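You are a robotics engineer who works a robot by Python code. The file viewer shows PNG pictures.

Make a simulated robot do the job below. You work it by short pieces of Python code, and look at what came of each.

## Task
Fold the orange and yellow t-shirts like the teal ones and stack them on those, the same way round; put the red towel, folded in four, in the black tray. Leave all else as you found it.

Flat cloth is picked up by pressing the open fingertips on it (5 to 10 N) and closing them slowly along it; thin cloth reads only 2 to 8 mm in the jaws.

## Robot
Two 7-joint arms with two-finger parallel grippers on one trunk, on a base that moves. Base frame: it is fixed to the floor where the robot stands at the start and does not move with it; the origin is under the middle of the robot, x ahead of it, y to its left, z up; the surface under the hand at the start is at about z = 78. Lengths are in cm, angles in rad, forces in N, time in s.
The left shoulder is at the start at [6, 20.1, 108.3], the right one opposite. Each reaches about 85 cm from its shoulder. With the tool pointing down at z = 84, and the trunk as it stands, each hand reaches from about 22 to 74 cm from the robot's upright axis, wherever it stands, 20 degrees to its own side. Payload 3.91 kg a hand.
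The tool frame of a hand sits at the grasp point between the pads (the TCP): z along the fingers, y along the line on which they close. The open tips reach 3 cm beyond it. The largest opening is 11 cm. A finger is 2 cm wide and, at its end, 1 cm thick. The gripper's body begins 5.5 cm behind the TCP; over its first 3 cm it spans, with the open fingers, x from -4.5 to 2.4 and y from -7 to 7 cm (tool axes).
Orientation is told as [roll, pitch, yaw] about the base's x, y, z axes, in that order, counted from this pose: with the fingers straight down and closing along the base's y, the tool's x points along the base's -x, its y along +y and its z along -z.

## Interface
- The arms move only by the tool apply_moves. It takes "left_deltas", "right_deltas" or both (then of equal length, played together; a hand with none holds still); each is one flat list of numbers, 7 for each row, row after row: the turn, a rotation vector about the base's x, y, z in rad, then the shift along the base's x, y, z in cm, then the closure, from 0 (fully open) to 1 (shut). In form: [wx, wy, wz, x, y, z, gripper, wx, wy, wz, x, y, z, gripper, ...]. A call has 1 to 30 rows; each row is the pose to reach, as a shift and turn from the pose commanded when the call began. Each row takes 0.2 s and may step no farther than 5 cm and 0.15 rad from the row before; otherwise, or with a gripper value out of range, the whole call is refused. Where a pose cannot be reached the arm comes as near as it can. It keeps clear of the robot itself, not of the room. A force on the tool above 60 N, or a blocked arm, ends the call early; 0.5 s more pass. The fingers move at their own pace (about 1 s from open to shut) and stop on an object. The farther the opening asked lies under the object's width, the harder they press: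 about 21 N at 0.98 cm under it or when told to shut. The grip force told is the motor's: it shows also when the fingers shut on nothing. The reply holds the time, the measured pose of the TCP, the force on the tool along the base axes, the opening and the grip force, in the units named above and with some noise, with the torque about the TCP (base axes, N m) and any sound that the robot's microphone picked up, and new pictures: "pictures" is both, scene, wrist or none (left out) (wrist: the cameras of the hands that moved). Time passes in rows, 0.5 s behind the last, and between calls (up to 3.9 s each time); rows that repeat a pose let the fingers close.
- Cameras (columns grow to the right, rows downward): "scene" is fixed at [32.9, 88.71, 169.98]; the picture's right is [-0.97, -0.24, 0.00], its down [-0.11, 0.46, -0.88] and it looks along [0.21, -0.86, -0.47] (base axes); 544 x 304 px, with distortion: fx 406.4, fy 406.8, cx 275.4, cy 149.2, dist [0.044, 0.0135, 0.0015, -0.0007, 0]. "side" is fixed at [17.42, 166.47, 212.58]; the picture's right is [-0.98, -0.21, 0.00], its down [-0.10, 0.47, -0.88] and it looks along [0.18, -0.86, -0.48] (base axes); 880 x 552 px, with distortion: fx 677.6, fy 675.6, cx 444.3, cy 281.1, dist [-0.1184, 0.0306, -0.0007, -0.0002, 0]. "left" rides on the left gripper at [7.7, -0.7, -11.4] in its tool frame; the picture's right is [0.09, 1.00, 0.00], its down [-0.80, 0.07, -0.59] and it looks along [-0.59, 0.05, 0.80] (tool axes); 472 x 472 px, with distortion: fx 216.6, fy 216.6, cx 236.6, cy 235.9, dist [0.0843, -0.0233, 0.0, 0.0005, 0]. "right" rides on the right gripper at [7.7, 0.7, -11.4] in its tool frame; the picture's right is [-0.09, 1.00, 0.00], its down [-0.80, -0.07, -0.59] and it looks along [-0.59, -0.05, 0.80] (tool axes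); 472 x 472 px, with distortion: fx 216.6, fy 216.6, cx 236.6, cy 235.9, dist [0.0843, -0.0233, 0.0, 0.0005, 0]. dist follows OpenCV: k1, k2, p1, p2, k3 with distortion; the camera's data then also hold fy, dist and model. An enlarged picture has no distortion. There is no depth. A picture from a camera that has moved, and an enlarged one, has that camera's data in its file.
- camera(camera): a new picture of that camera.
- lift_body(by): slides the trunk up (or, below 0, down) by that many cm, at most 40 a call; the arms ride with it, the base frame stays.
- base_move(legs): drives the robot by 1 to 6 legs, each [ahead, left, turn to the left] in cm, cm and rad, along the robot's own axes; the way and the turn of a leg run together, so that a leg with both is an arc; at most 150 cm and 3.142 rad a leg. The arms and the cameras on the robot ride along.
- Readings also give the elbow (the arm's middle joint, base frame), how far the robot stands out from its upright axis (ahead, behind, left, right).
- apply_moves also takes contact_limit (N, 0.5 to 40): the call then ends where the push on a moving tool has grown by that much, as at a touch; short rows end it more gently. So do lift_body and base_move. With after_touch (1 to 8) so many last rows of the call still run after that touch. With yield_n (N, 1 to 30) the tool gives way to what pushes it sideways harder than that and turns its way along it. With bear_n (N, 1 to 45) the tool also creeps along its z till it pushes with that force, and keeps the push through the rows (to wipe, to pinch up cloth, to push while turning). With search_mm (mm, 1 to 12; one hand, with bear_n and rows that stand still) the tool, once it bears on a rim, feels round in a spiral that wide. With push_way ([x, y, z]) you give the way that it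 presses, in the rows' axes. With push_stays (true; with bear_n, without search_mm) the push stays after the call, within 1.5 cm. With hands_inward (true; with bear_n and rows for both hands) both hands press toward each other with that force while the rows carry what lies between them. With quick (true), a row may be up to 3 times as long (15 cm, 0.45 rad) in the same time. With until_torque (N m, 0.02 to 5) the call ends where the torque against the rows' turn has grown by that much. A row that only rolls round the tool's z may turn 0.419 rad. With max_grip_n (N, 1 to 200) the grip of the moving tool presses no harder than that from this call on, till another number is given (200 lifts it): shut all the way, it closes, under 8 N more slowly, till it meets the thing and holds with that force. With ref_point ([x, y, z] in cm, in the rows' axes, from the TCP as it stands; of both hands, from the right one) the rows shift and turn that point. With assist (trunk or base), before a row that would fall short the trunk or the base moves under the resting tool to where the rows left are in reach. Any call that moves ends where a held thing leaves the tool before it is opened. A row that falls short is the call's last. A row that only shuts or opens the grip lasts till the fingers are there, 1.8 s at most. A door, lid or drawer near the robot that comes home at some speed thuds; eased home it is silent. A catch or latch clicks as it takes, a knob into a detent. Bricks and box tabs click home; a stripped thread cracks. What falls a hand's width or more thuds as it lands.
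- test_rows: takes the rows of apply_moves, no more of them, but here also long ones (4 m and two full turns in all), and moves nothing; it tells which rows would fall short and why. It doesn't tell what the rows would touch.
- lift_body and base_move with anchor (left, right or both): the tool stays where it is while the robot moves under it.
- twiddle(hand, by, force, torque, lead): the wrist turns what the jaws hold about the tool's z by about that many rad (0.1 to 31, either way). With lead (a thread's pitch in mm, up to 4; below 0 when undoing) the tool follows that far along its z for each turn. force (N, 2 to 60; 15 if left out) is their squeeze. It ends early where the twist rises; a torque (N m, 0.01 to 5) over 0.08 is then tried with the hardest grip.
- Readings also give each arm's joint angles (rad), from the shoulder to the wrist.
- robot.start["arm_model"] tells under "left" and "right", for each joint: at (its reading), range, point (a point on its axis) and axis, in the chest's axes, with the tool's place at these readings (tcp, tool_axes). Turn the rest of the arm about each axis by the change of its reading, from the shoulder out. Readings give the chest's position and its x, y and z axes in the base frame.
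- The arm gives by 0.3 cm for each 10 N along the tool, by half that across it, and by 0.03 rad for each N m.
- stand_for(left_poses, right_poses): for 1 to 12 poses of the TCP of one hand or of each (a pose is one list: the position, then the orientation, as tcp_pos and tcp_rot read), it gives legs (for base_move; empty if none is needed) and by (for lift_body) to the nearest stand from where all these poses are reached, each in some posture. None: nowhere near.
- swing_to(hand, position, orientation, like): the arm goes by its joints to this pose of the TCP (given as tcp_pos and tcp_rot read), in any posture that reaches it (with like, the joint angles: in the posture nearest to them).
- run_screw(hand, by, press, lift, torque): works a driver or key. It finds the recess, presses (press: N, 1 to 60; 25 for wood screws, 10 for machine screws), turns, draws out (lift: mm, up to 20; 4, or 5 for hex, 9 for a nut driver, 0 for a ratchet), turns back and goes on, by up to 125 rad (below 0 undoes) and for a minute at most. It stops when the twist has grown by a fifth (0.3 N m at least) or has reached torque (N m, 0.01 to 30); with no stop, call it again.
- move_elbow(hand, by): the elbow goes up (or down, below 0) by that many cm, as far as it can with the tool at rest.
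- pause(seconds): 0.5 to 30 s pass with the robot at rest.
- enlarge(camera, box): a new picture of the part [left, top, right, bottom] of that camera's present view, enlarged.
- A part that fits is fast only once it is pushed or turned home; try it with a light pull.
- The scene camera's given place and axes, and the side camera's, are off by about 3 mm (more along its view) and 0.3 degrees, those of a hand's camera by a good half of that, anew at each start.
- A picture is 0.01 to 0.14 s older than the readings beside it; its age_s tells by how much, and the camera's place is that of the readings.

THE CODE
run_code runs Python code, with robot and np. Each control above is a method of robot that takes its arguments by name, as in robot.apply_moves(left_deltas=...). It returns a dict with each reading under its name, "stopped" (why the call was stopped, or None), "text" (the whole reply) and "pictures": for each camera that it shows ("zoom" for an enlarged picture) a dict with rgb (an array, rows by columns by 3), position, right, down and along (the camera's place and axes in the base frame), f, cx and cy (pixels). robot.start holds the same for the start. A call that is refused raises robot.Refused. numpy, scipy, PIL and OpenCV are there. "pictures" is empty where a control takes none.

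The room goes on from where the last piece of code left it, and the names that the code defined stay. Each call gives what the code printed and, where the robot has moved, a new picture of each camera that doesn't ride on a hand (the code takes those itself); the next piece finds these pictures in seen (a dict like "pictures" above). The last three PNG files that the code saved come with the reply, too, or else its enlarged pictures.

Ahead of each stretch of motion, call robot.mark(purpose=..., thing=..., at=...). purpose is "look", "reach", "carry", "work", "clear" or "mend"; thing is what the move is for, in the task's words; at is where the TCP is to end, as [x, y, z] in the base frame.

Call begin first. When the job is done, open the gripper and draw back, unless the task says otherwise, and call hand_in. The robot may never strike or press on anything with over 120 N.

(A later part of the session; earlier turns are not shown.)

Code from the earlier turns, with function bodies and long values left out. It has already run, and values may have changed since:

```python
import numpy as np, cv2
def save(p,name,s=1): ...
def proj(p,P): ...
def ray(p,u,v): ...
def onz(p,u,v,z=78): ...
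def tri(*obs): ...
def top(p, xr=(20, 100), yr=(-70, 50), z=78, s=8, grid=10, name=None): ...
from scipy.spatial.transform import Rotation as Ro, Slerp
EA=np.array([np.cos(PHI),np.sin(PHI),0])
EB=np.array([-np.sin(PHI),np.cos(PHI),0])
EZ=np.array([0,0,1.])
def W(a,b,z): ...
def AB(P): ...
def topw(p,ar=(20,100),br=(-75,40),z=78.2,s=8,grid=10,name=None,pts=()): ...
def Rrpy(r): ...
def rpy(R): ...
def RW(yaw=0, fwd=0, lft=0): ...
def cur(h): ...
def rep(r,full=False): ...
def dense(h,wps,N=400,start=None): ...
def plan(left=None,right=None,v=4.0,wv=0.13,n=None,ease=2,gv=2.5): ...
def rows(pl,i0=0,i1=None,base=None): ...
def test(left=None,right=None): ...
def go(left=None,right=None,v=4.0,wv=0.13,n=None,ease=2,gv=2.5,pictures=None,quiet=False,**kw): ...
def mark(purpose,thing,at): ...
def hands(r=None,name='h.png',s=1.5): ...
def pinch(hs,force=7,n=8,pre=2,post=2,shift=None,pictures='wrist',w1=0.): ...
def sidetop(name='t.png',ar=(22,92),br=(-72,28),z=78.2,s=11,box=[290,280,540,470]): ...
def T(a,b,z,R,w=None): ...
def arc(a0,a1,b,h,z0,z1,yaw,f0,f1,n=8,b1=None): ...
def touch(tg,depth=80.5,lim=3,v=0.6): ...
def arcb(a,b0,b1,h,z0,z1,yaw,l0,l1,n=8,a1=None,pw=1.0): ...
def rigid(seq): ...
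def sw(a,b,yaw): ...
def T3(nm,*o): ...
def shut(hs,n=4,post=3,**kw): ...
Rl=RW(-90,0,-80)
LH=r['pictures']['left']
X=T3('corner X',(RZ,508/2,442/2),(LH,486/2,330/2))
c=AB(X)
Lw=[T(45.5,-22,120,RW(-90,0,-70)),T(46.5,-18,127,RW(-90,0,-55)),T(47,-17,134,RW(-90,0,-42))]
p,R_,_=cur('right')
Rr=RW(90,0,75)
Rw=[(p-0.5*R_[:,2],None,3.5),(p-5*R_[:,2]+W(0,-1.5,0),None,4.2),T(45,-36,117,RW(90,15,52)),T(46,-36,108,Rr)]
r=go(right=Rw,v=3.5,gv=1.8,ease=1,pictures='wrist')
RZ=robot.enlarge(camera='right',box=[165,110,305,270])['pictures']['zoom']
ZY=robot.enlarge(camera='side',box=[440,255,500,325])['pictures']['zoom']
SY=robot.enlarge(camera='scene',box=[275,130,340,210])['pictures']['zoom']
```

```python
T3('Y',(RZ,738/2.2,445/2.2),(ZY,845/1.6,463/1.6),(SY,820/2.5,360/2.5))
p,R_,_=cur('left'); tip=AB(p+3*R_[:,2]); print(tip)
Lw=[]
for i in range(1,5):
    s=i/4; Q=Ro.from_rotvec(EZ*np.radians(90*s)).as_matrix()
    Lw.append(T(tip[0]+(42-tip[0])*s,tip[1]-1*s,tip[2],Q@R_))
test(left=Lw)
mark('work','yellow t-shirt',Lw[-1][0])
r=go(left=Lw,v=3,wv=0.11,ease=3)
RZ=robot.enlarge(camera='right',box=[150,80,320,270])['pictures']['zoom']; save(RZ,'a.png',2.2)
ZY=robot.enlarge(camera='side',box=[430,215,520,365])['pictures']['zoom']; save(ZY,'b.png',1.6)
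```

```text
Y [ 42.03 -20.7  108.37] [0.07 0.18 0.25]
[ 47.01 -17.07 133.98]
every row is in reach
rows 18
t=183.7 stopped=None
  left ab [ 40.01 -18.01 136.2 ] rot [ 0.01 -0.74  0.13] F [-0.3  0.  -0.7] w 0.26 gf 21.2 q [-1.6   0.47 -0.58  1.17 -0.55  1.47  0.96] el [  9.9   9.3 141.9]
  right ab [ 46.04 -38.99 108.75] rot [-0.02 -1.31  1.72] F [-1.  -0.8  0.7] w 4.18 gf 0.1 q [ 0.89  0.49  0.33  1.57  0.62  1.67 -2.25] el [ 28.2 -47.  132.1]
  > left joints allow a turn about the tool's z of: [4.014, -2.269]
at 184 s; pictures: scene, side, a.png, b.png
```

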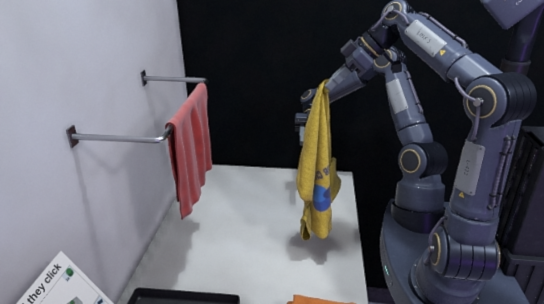

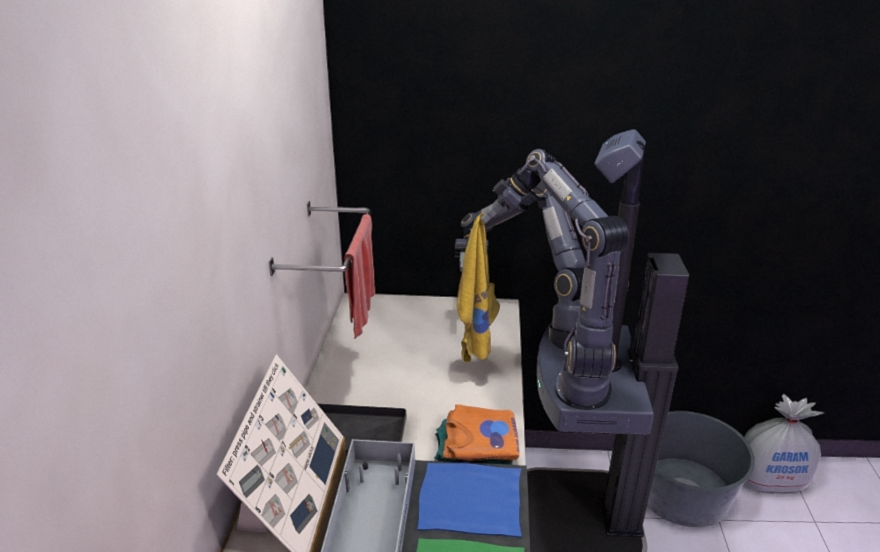

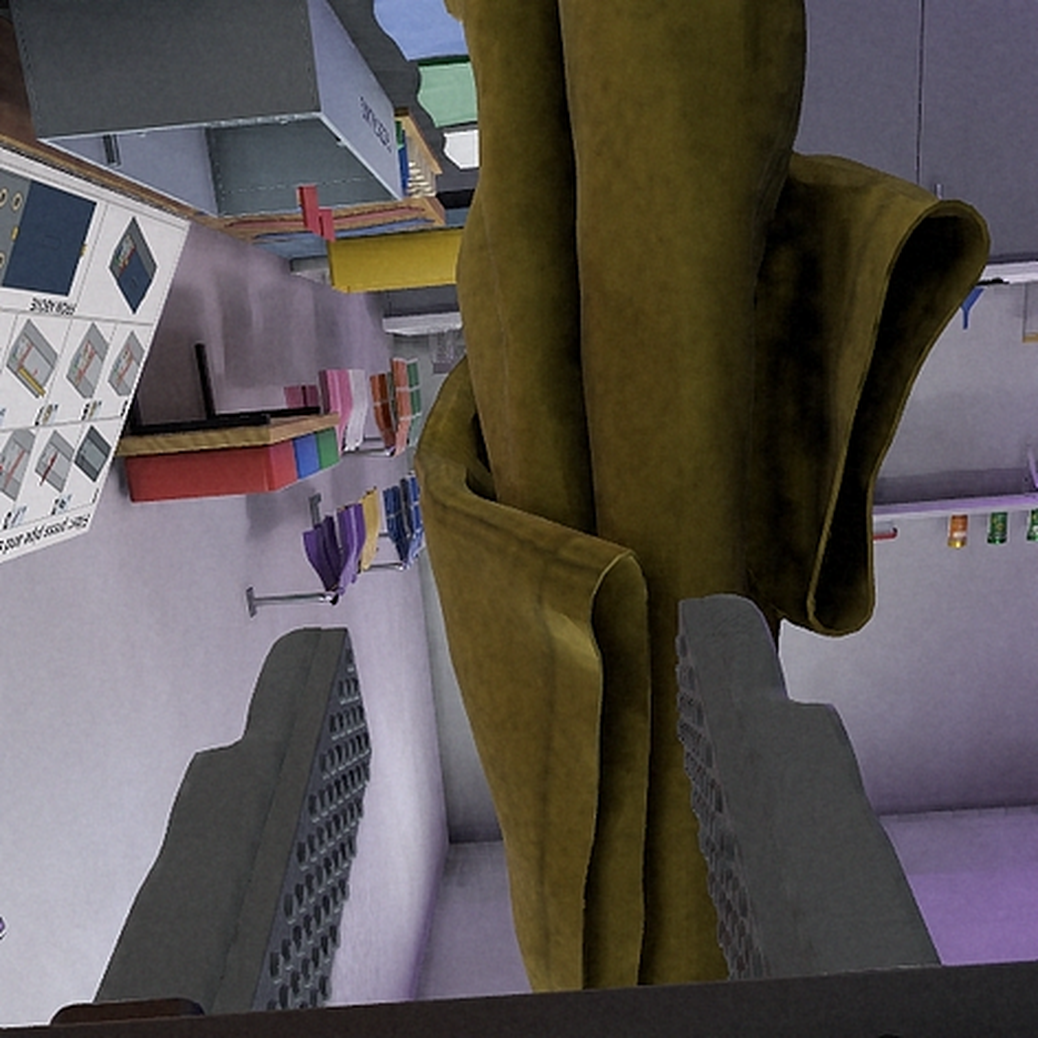

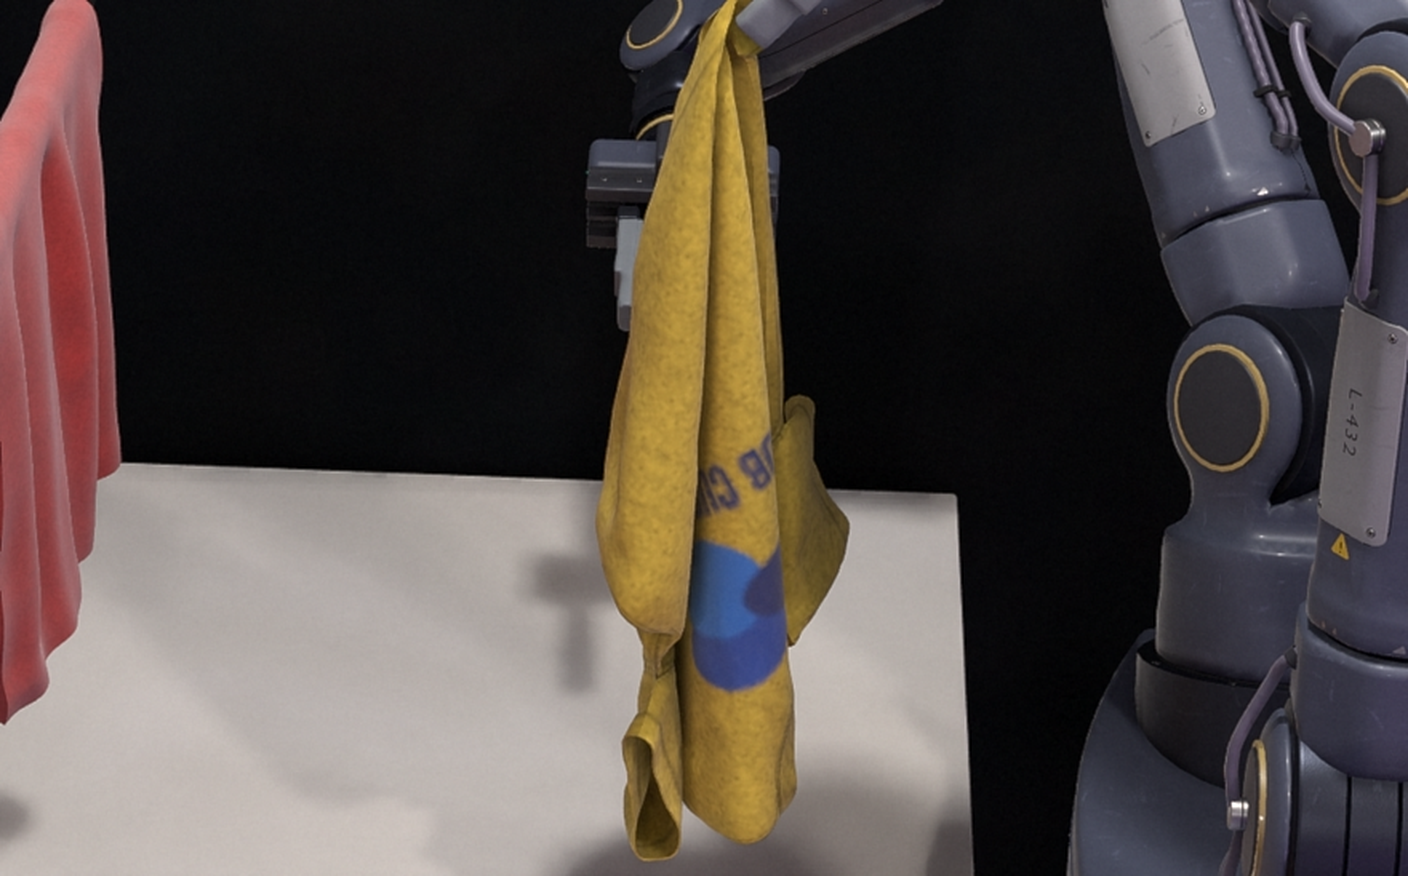

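```python
RZ1=robot.enlarge(camera='right',box=[150,80,320,270])['pictures']['zoom']; save(RZ1,'a.png',1.6)
d_=ray(RZ,625/2.2,552/2.2); o=RZ['position']
for bb in (-25,-23,-21): print(AB(o+d_*(bb-o@EB)/(d_@EB)))
```

```text
[ 44.29 -25.   108.01]
[ 44.2 -23.  108.3]
[ 44.12 -21.   108.58]
at 184 s; pictures: a.png
```

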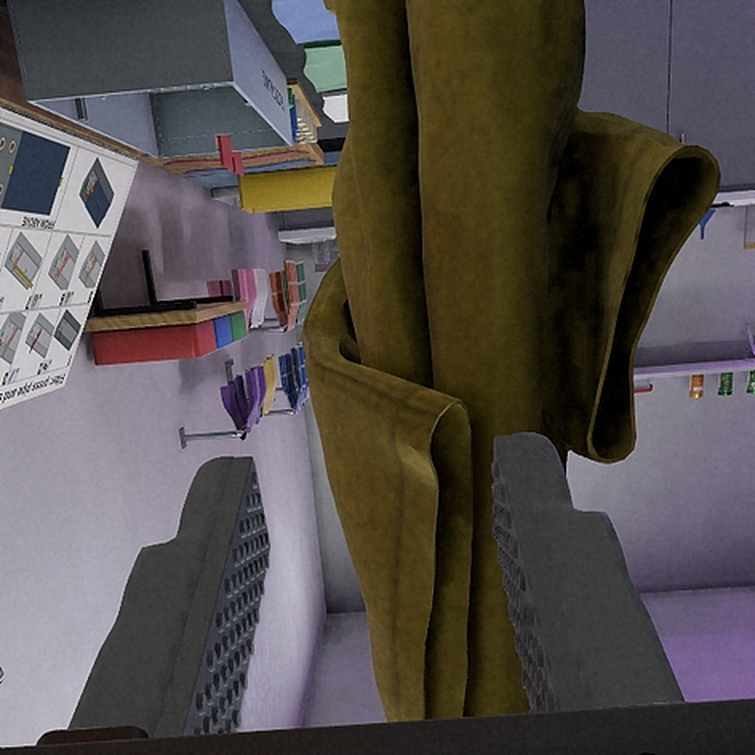

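```python
Rr=Ro.from_rotvec(EZ*np.radians(-24)).as_matrix()@RW(90,0,78)
c=W(44.2,-23,109.3); pre=c-4.5*Rr[:,2]
Rw=[(pre-3*Rr[:,2],Rr,3.6)]
test(right=Rw)
mark('reach','yellow t-shirt',c)
r=go(right=Rw,v=3,ease=1)
RZ2=robot.enlarge(camera='right',box=[150,80,320,270])['pictures']['zoom']; save(RZ2,'a.png',2.2)
ZY=robot.enlarge(camera='side',box=[430,235,520,335])['pictures']['zoom']; save(ZY,'b.png',1.2)
```

```text
every row is in reach
rows 5
t=186.1 stopped=None
  left ab [ 40.01 -18.02 136.26] rot [-0.   -0.74  0.13] F [-0.2  0.  -0.3] w 0.26 gf 21.0 q [-1.6   0.47 -0.58  1.17 -0.54  1.47  0.97] el [  9.9   9.3 141.9]
  right ab [ 41.19 -29.48 110.95] rot [ 0.02 -1.36  1.26] F [-1.2 -1.2  0.5] w 3.57 gf 0.0 q [ 0.96  0.09  0.34  2.2   1.06  1.31 -2.41] el [ 18.9 -40.3 139.1]
  > right joints allow a turn about the tool's z of: [5.411, -0.524]
at 186 s; pictures: scene, side, a.png, b.png
```

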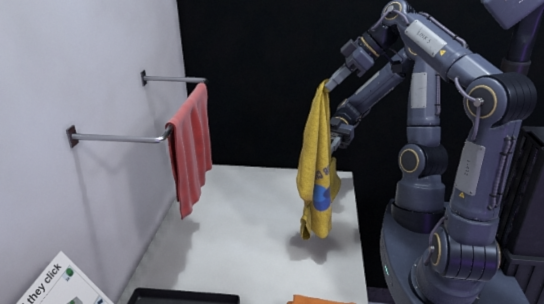

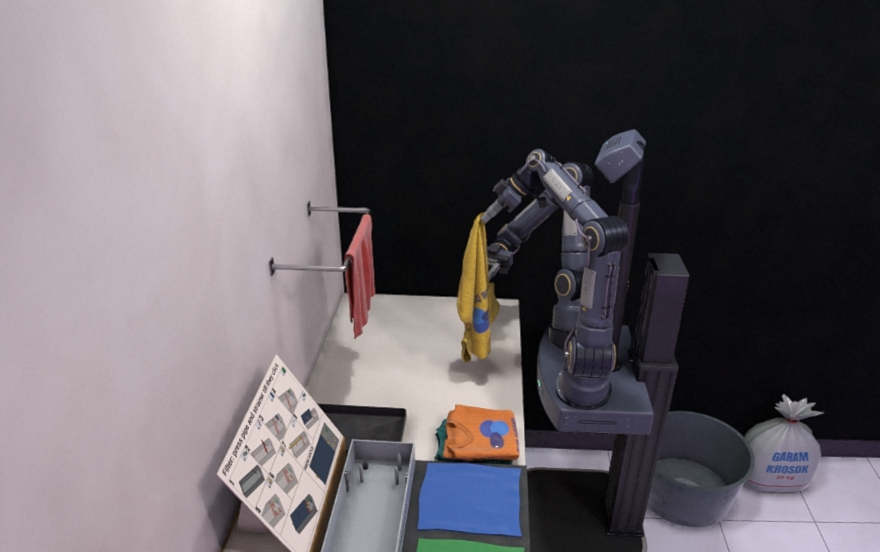

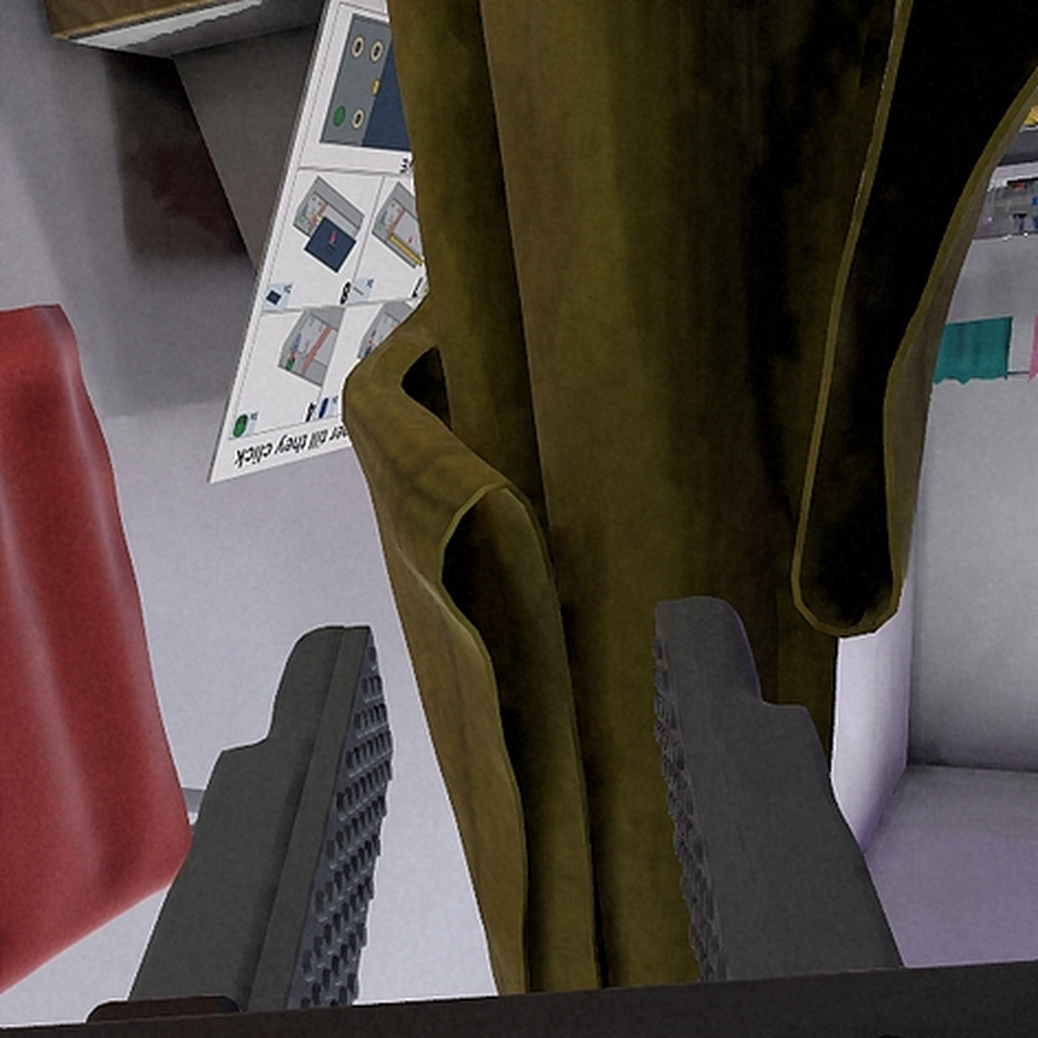

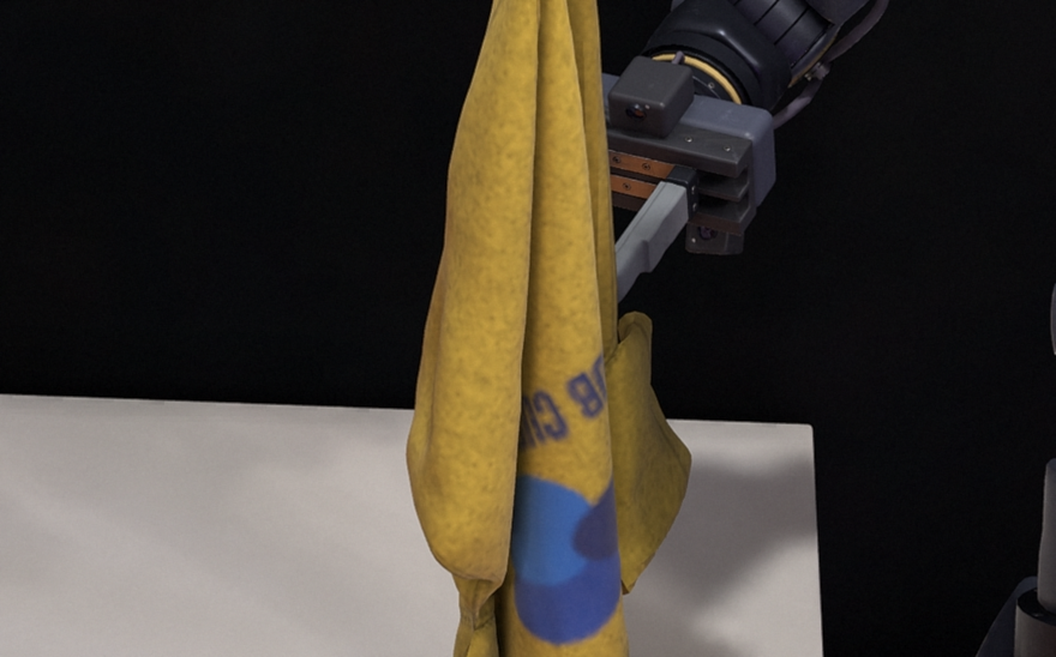

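```python
Y=T3('Y',(RZ,625/2.2,552/2.2),(RZ2,502/2.2,486/2.2))
Y2=T3('Y kink',(RZ,592/2.2,612/2.2),(RZ2,440/2.2,575/2.2))
if abs(AB(Y)[1]+23)<2:
    tg=Y+1.0*EZ+2.5*Rr[:,2]+0.25*EA
    r=go(right=[(tg-3*Rr[:,2],Rr,3.4)],v=1.6,ease=1,quiet=True)
    save(robot.enlarge(camera='right',box=[150,100,320,270])['pictures']['zoom'],'a.png',1.5)
    r=shut(['right'],n=2,post=1)
    save(robot.enlarge(camera='right',box=[150,100,320,270])['pictures']['zoom'],'b.png',1.5)
```

```text
Y [ 44.23 -23.57 108.28] [0.06 0.06]
Y kink [ 45.07 -24.33 109.46] [0.08 0.08]
t=190.7 stopped=None
  left ab [ 40.02 -18.02 136.25] rot [-0.   -0.74  0.13] F [-0.2  0.  -0.4] w 0.26 gf 20.9 q [-1.6   0.47 -0.58  1.17 -0.54  1.47  0.97] el [  9.9   9.3 141.9]
  right ab [ 44.21 -24.01 109.37] rot [-0.01 -1.36  1.3 ] F [-1.  -0.4  1. ] w 0.27 gf 21.1 q [ 0.82  0.2   0.43  2.24  1.19  1.07 -2.47] el [ 22.  -41.9 137.8]
  > right joints allow a turn about the tool's z of: [5.411, -0.524]
at 191 s; pictures: scene, side, a.png, b.png
```

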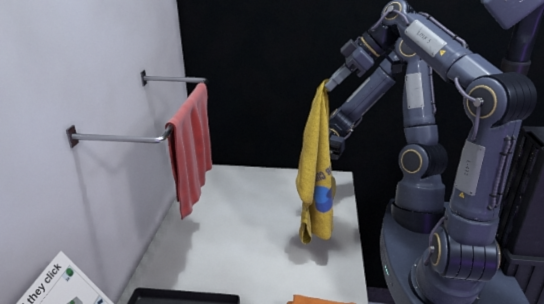

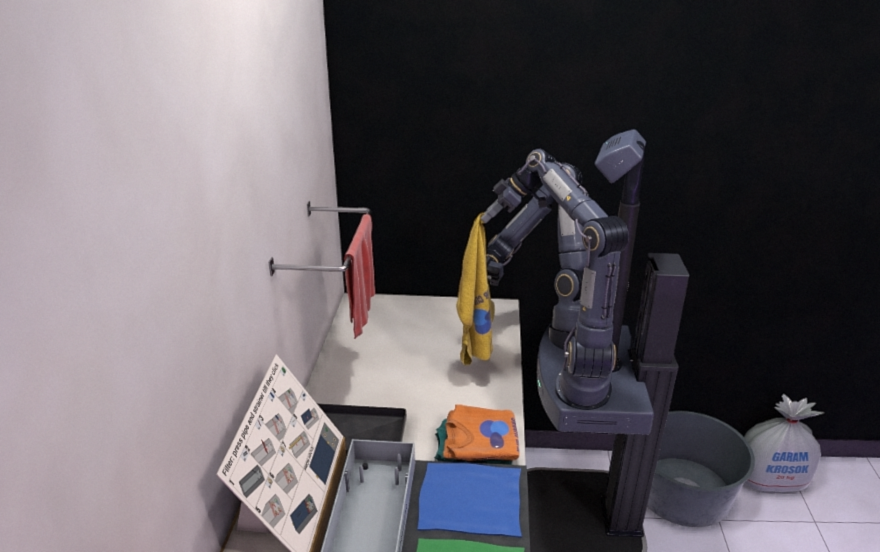

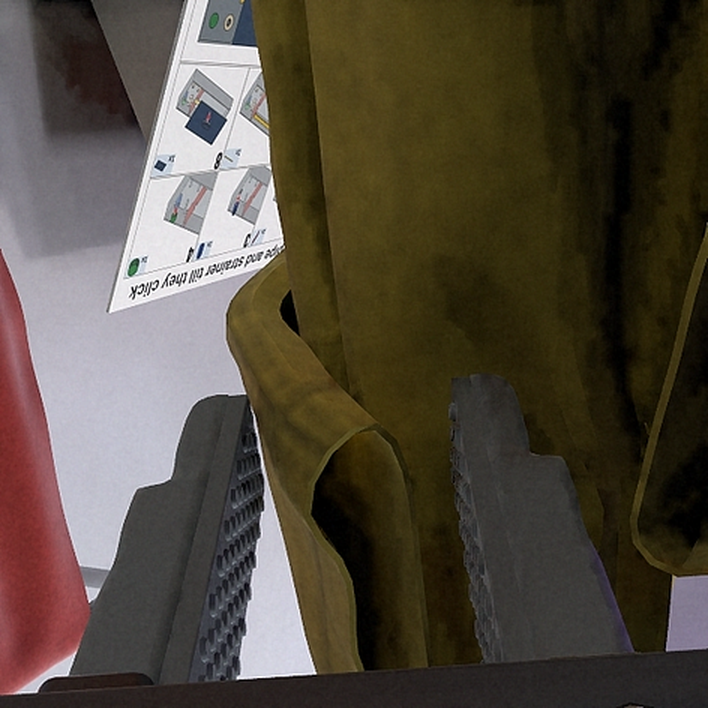

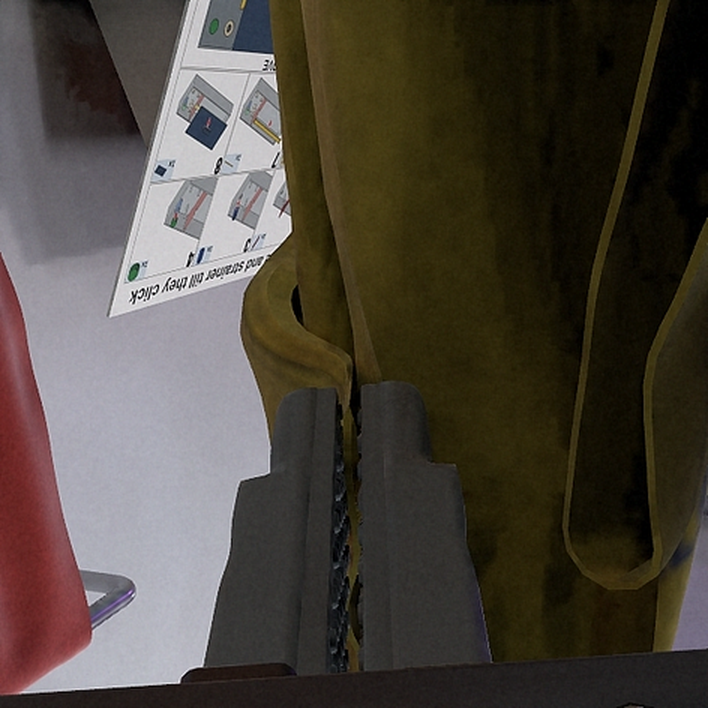

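```python
def tipof(h):
    p,R,_=cur(h); return AB(p+3*R[:,2])
print(tipof('left'),tipof('right'))
Rr0=cur('right')[1]
Rf=RW(180,18,-25)
sl=Slerp([0,1],Ro.from_matrix([Rr0,Rf]))
print('total rot',np.degrees((Ro.from_matrix(Rf)*Ro.from_matrix(Rr0).inv()).magnitude()))
Lw=[T(41,-21,133,RW(0,38,-5)),T(39.5,-26,130.5,RW(0,32,-14)),T(38,-33,127,RW(0,24,-25)),T(37,-40,124,RW(0,15,-35))]
Rw=[T(52,-25,111.5,sl(0.25).as_matrix()),T(58,-29,115.5,sl(0.5).as_matrix()),T(61.5,-34,120,sl(0.75).as_matrix()),T(62.5,-40,124,Rf)]
for a_,b_ in zip(Lw,Rw): print(np.linalg.norm(a_[0]+3*a_[1][:,2]-b_[0]-3*b_[1][:,2]),AB(b_[1][:,2]))
test(left=Lw,right=Rw)
```

```text
[ 42.03 -18.04 134.03] [ 45.4  -21.33 108.74]
total rot 151.88537800217554
24.479583329787296 [ 0.1   0.8  -0.59]
24.005207768315607 [-0.05  0.45 -0.89]
24.540782383616055 [ 0.03 -0.03 -1.  ]
25.499999999999993 [ 0.3  -0.42 -0.86]
left hand would fall short: row 18 (row 18: the arm would meet the other arm; short by 0.9 cm and 0.035 rad; another posture of the arm reaches the last pose; with assist the robot looks for a place from which the rows are in reach)
right hand would fall short: row 18 (row 18: the arm would meet the other arm; short by 0.7 cm and 0.07 rad; another posture of the arm reaches the last pose; with assist the robot looks for a place from which the rows are in reach)
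at 191 s; pictures: scene, side
```

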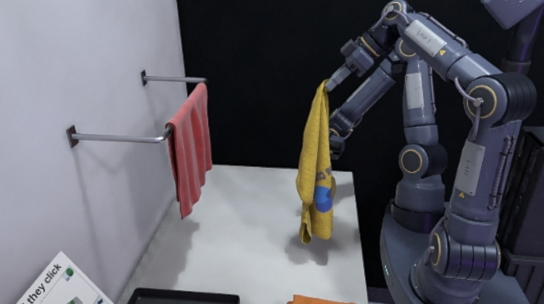

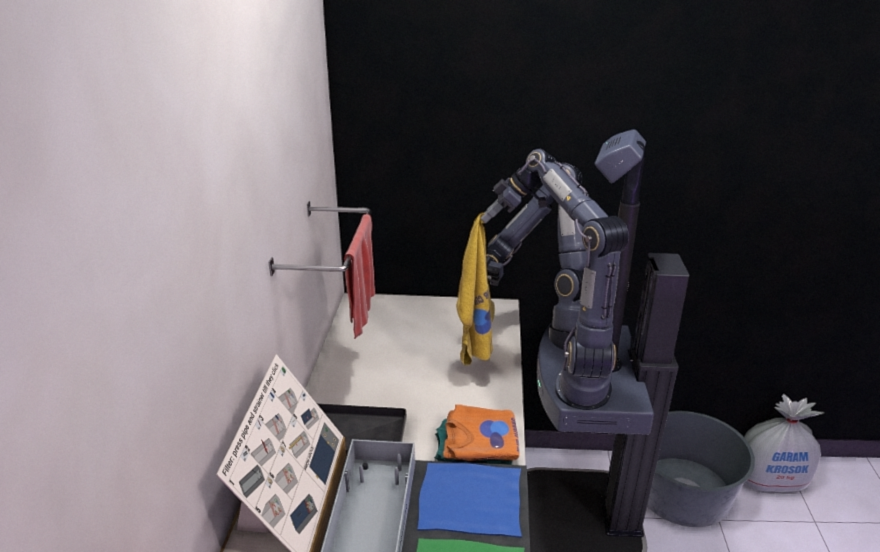

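```python
def spread(Rf,Lf,lb,rb,z=123):
    sl=Slerp([0,1],Ro.from_matrix([Rr0,Rf])); s2=Slerp([0,1],Ro.from_matrix([cur('left')[1],Lf]))
    f=lambda s:s2(s).as_matrix(); g=lambda s:sl(s).as_matrix()
    Lw=[T(41,-20.5,133,f(.25)),T(39.5,-25,130.5,f(.5)),T(38,-31,126.5,f(.75)),T(37,lb,z,Lf)]
    Rw=[T(52,-25,111.5,g(.25)),T(58,-29,115.5,g(.5)),T(61.5,-34,119.5,g(.75)),T(62.5,rb,z,Rf)]
    return Lw,Rw
for Rf,Lf,lb,rb in [(RW(180,20,10),RW(0,10,-45),-38,-40),(RW(180,25,0),RW(0,10,-45),-38,-39),(RW(180,20,25),RW(0,5,-55),-39,-40)]:
    Lw,Rw=spread(Rf,Lf,lb,rb); print('--'); test(left=Lw,right=Rw)
```

```text
--
every row is in reach
--
every row is in reach
--
every row is in reach
at 191 s; pictures: scene, side
```

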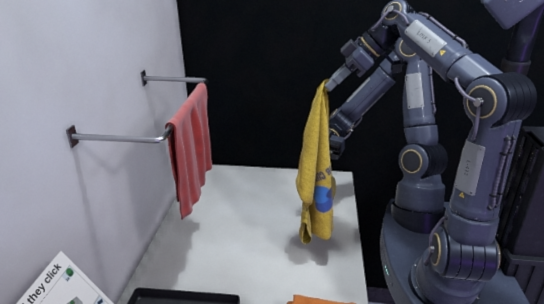

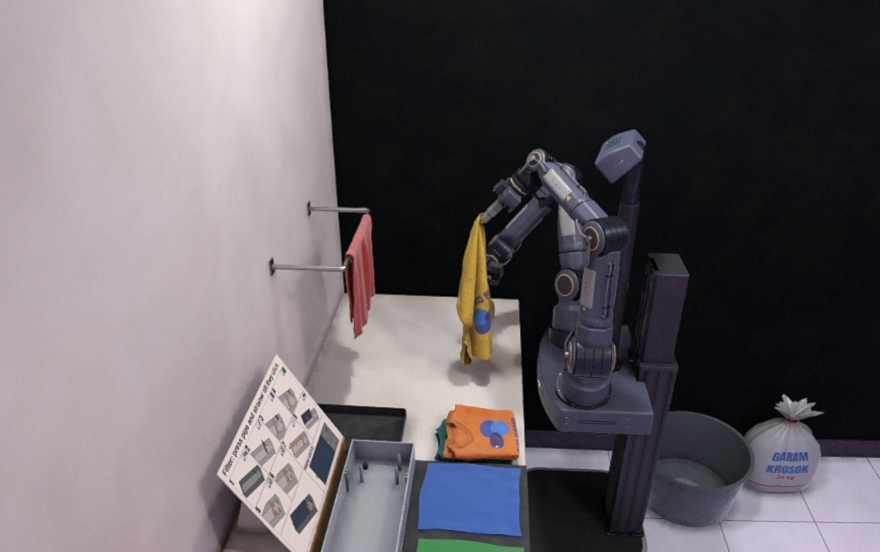

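```python
Lw,Rw=spread(RW(180,25,0),RW(0,10,-45),-38,-39)
mark('work','yellow t-shirt',Rw[-1][0])
r=go(left=Lw,right=Rw,v=3,wv=0.13,pictures='wrist')
l,rr=hands(r)
ZY=robot.enlarge(camera='side',box=[370,170,550,350])['pictures']['zoom']; save(ZY,'b.png',1.6)
```

```text
rows 21
t=195.8 stopped=None
  left ab [ 36.55 -35.78 125.06] rot [-0.79 -0.15  0.2 ] F [ 0.  -0.1 -0.2] w 0.26 gf 21.1 q [-1.26  0.56 -0.26  1.38  0.3   0.77  0.87] el [ 16.2   7.7 141.1]
  right ab [ 61.31 -39.01 125.69] rot [ 0.01  0.43 -3.  ] F [ 0.6 -1.1 -1. ] w 0.27 gf 20.7 q [ 0.33  0.35  0.6   1.09 -0.61  1.39 -3.01] el [ 28.1 -39.4 136.9]
  > left joints allow a turn about the tool's z of: [4.712, -2.443]
  > right joints allow a turn about the tool's z of: [6.283, 0.0]
at 197 s; pictures: scene, side, h.png, b.png
```

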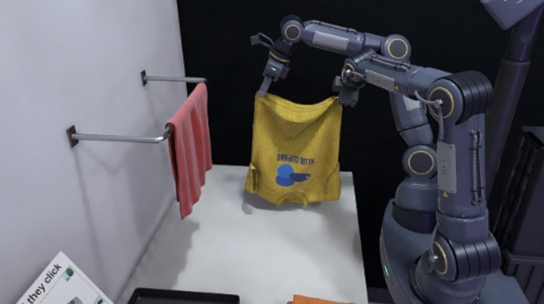

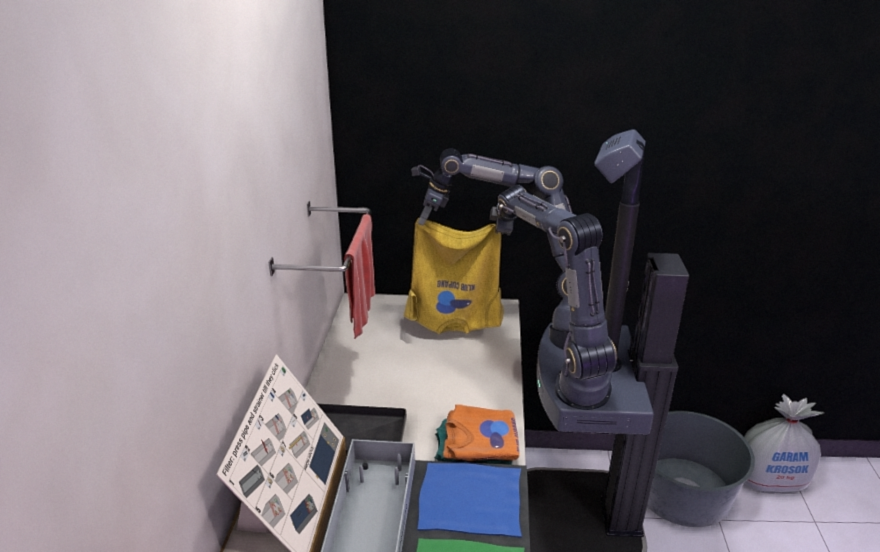

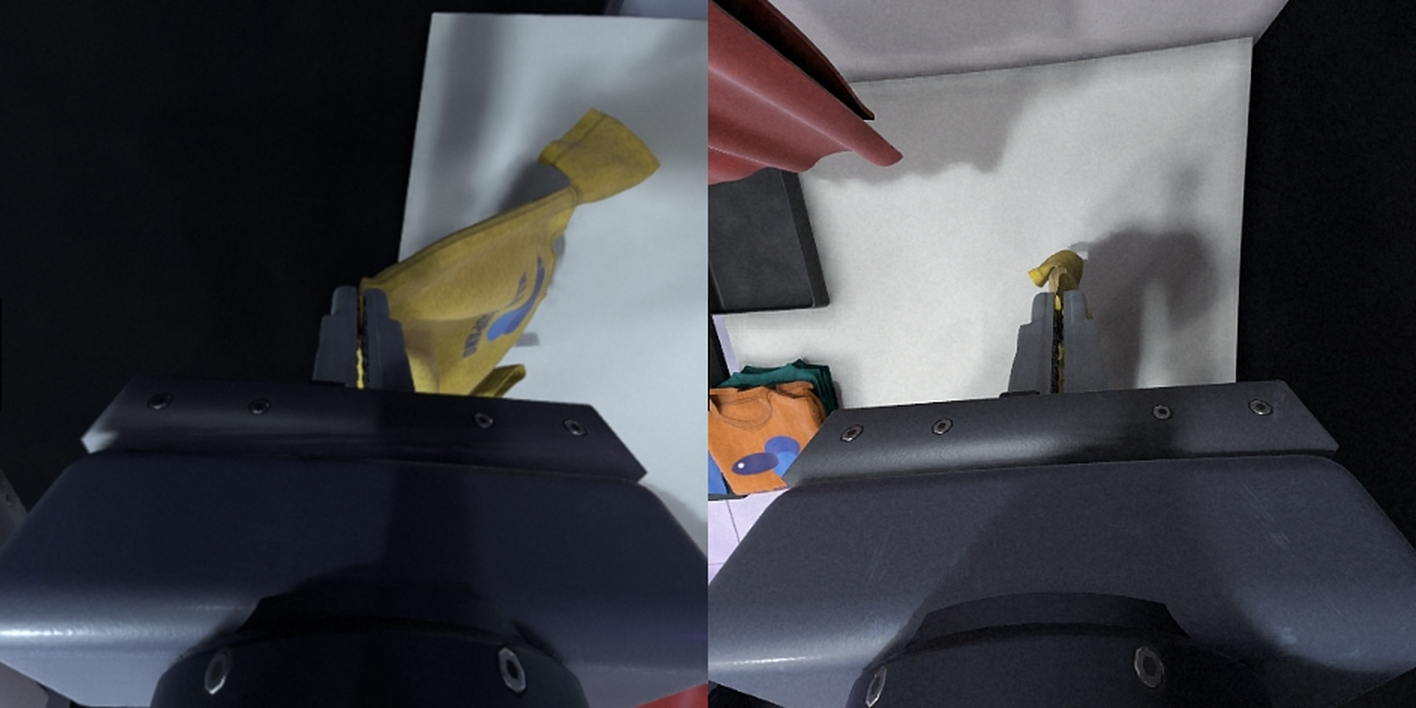

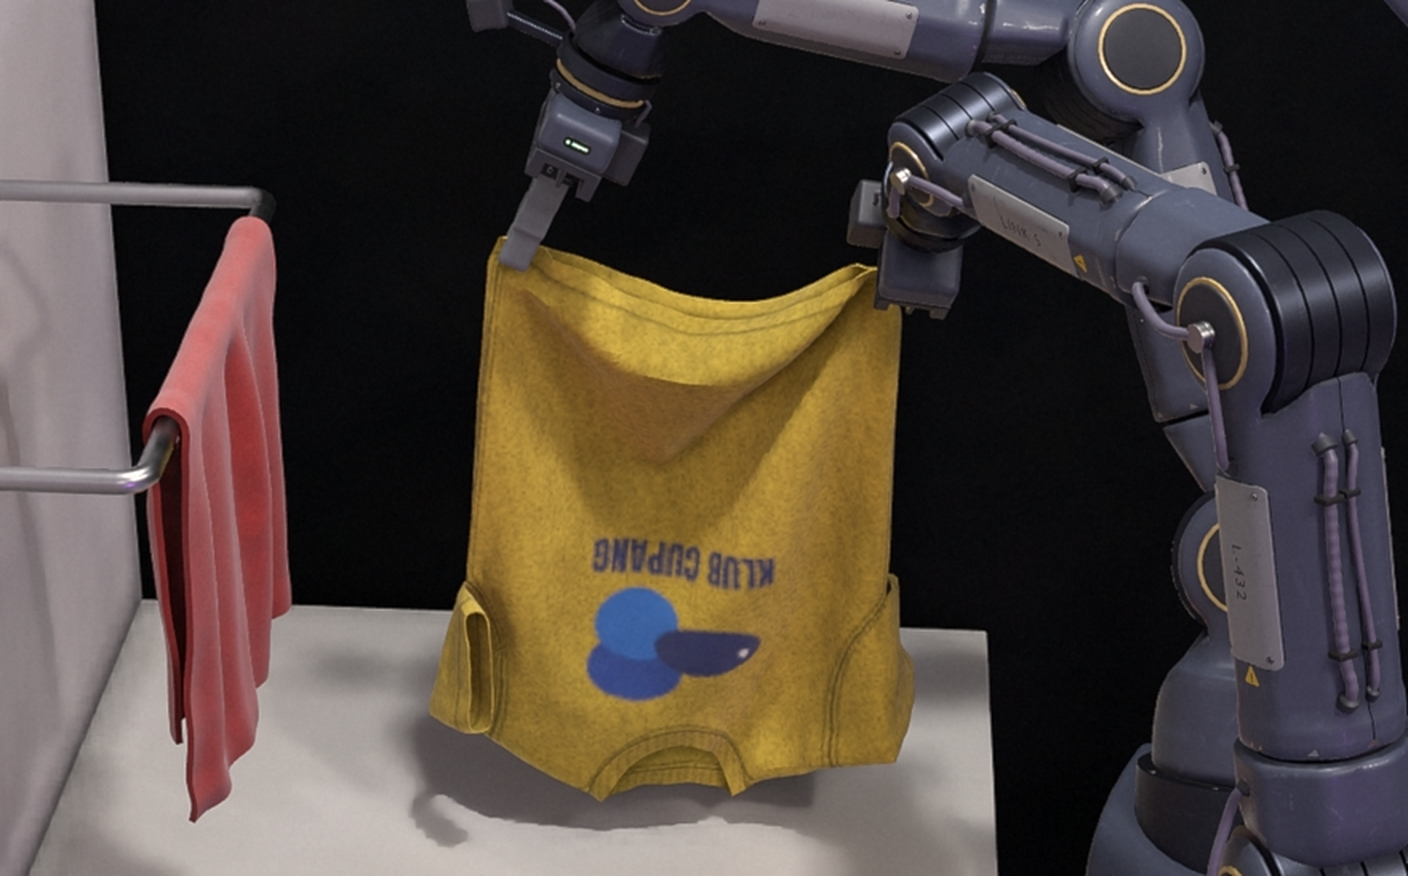

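```python
def pairw(am,b,z,sep,lf,ll,rf,rl): return T(am-sep/2,b,z,RW(0,lf,ll)),T(am+sep/2,b,z,RW(180,rf,rl))
seq=[pairw(54,-40,122,26.8,10,-45,26,-2),pairw(56.5,-41.5,119,27.6,10,-45,27,-4),pairw(56.5,-40.5,115.5,27.6,10,-45,25,-6),pairw(54.5,-36,111,27.6,8,-42,20,-10),pairw(51.3,-31,106.5,27.6,6,-40,14,-14),pairw(49.5,-25.5,101.5,27.6,4,-38,8,-18)]
Lw=[s[0] for s in seq]; Rw=[s[1] for s in seq]
test(left=Lw,right=Rw)
```

```text
every row is in reach
at 199 s; pictures: scene, side
```

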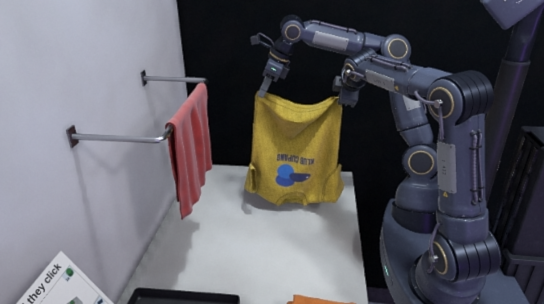

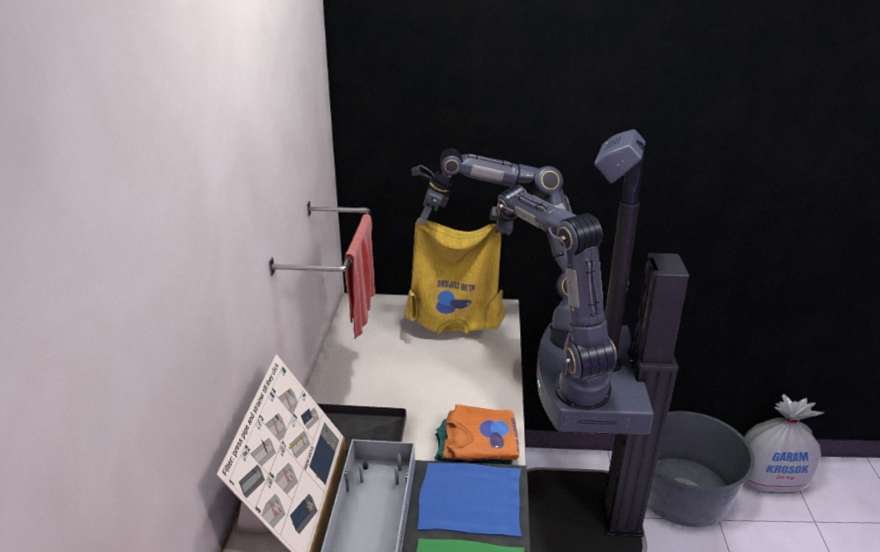

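```python
l,rr=hands()
ZY=robot.enlarge(camera='side',box=[390,260,520,345])['pictures']['zoom']; save(ZY,'b.png',1.5)
a=robot.enlarge(camera='left',box=[300,40,460,280])['pictures']['zoom']; b=robot.enlarge(camera='right',box=[195,150,275,215])['pictures']['zoom']
save(np.hstack([a['rgb'],b['rgb']]),'a.png',1.5)
```

```text
at 199 s; pictures: h.png, b.png, a.png
```

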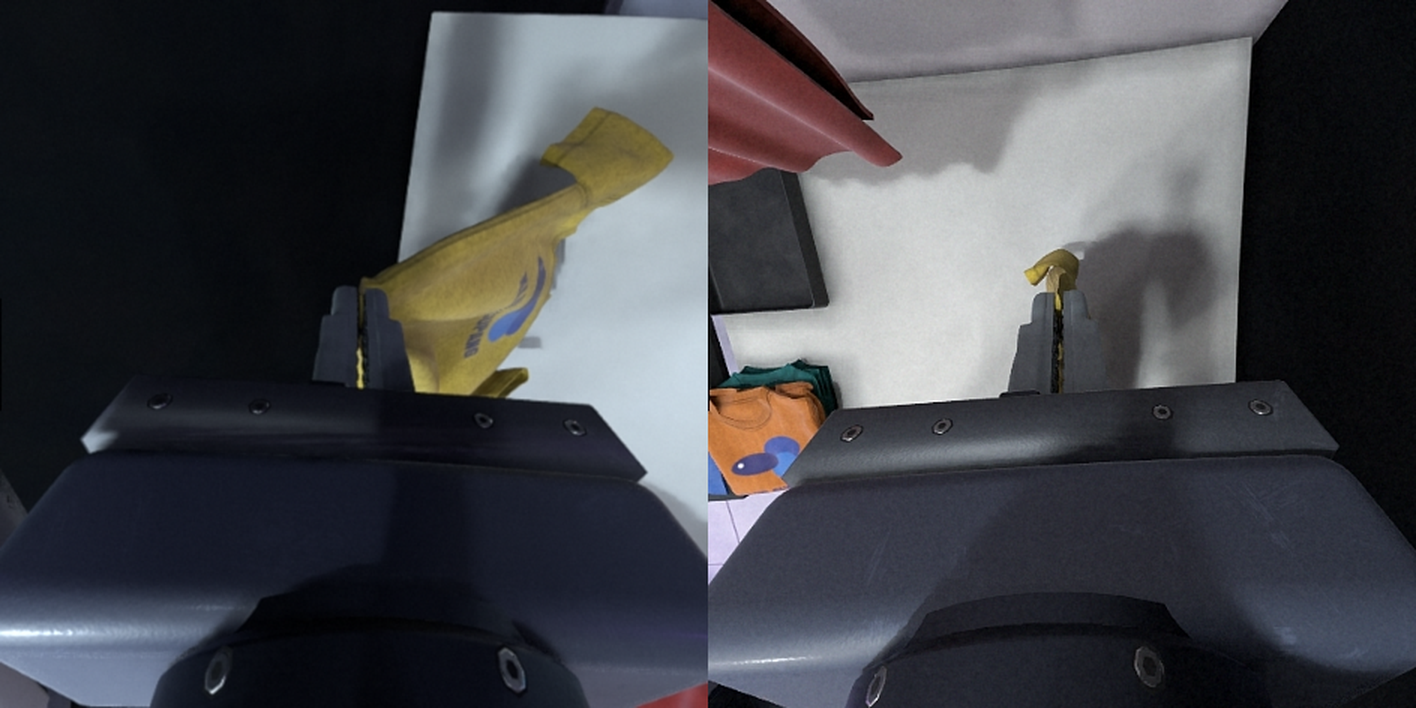

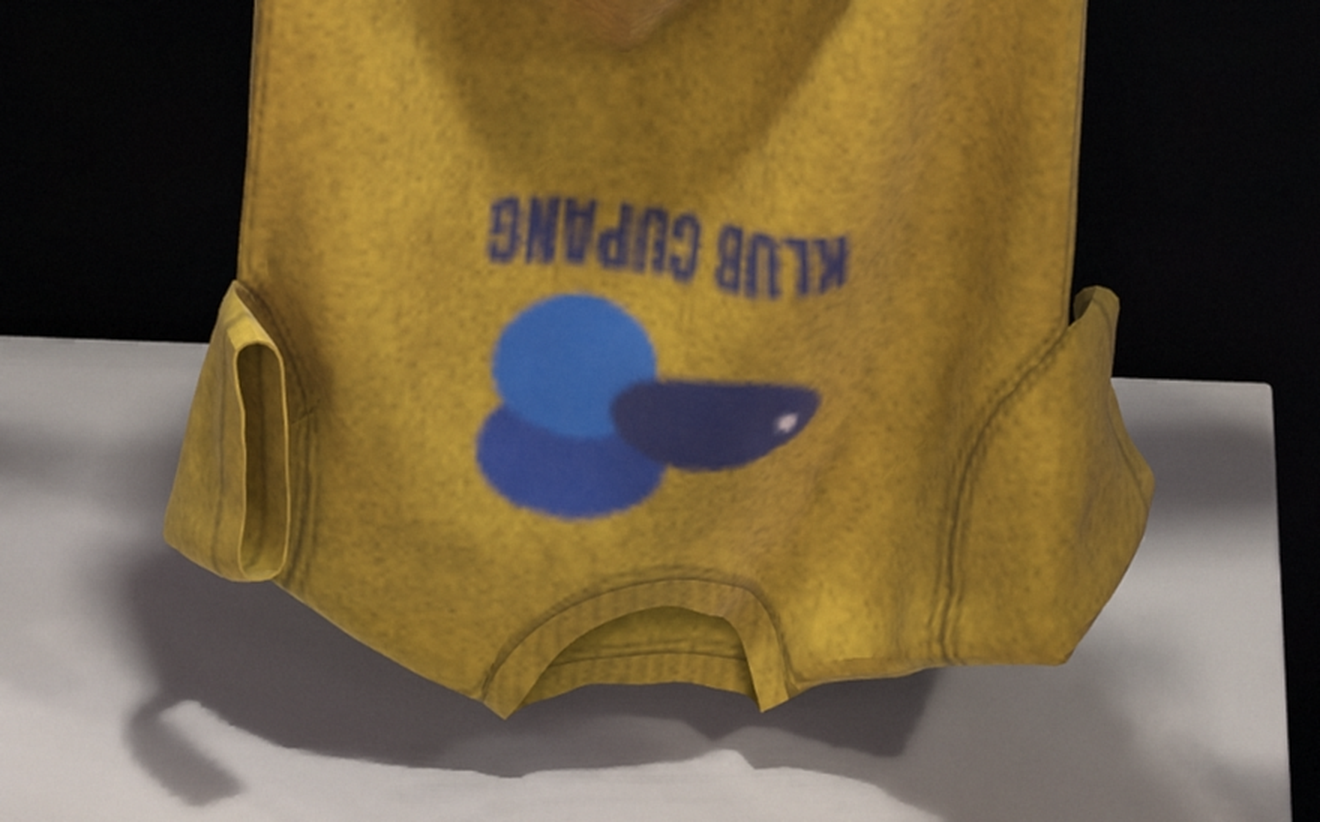

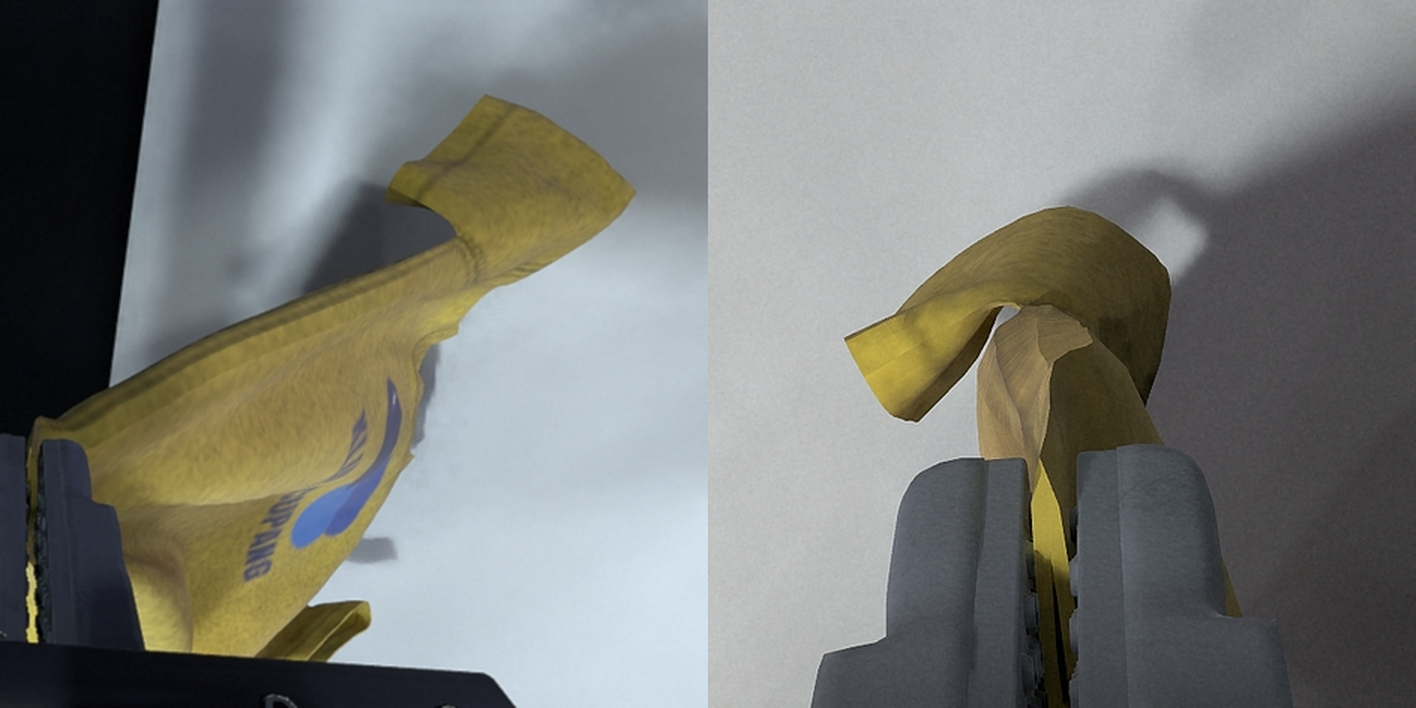

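```python
mark('work','yellow t-shirt',W(63.3,-1,82))
r=go(left=Lw,right=Rw,v=2.3,pictures='wrist')
l,rr=hands(r)
ZY=robot.enlarge(camera='side',box=[370,250,550,380])['pictures']['zoom']; save(ZY,'b.png',1.5)
```

```text
rows 18
t=203.2 stopped=None
  left ab [ 35.47 -23.78 103.81] rot [-0.66 -0.07  0.16] F [ 0.  -0.2 -0.1] w 0.26 gf 21.1 q [-0.85  0.52  0.    2.04  0.48  0.33  0.41] el [ 21.1  12.8 140.2]
  right ab [ 62.87 -24.67 104.25] rot [ 0.32  0.14 -2.98] F [ 1.4 -0.4 -1. ] w 0.27 gf 21.3 q [ 0.02  0.8   0.56  1.3  -1.07  1.45 -2.42] el [ 40.5 -32.  130.2]
  > left joints allow a turn about the tool's z of: [4.887, -3.142]
  > right joints allow a turn about the tool's z of: [6.109, -0.524]
at 204 s; pictures: scene, side, h.png, b.png
```

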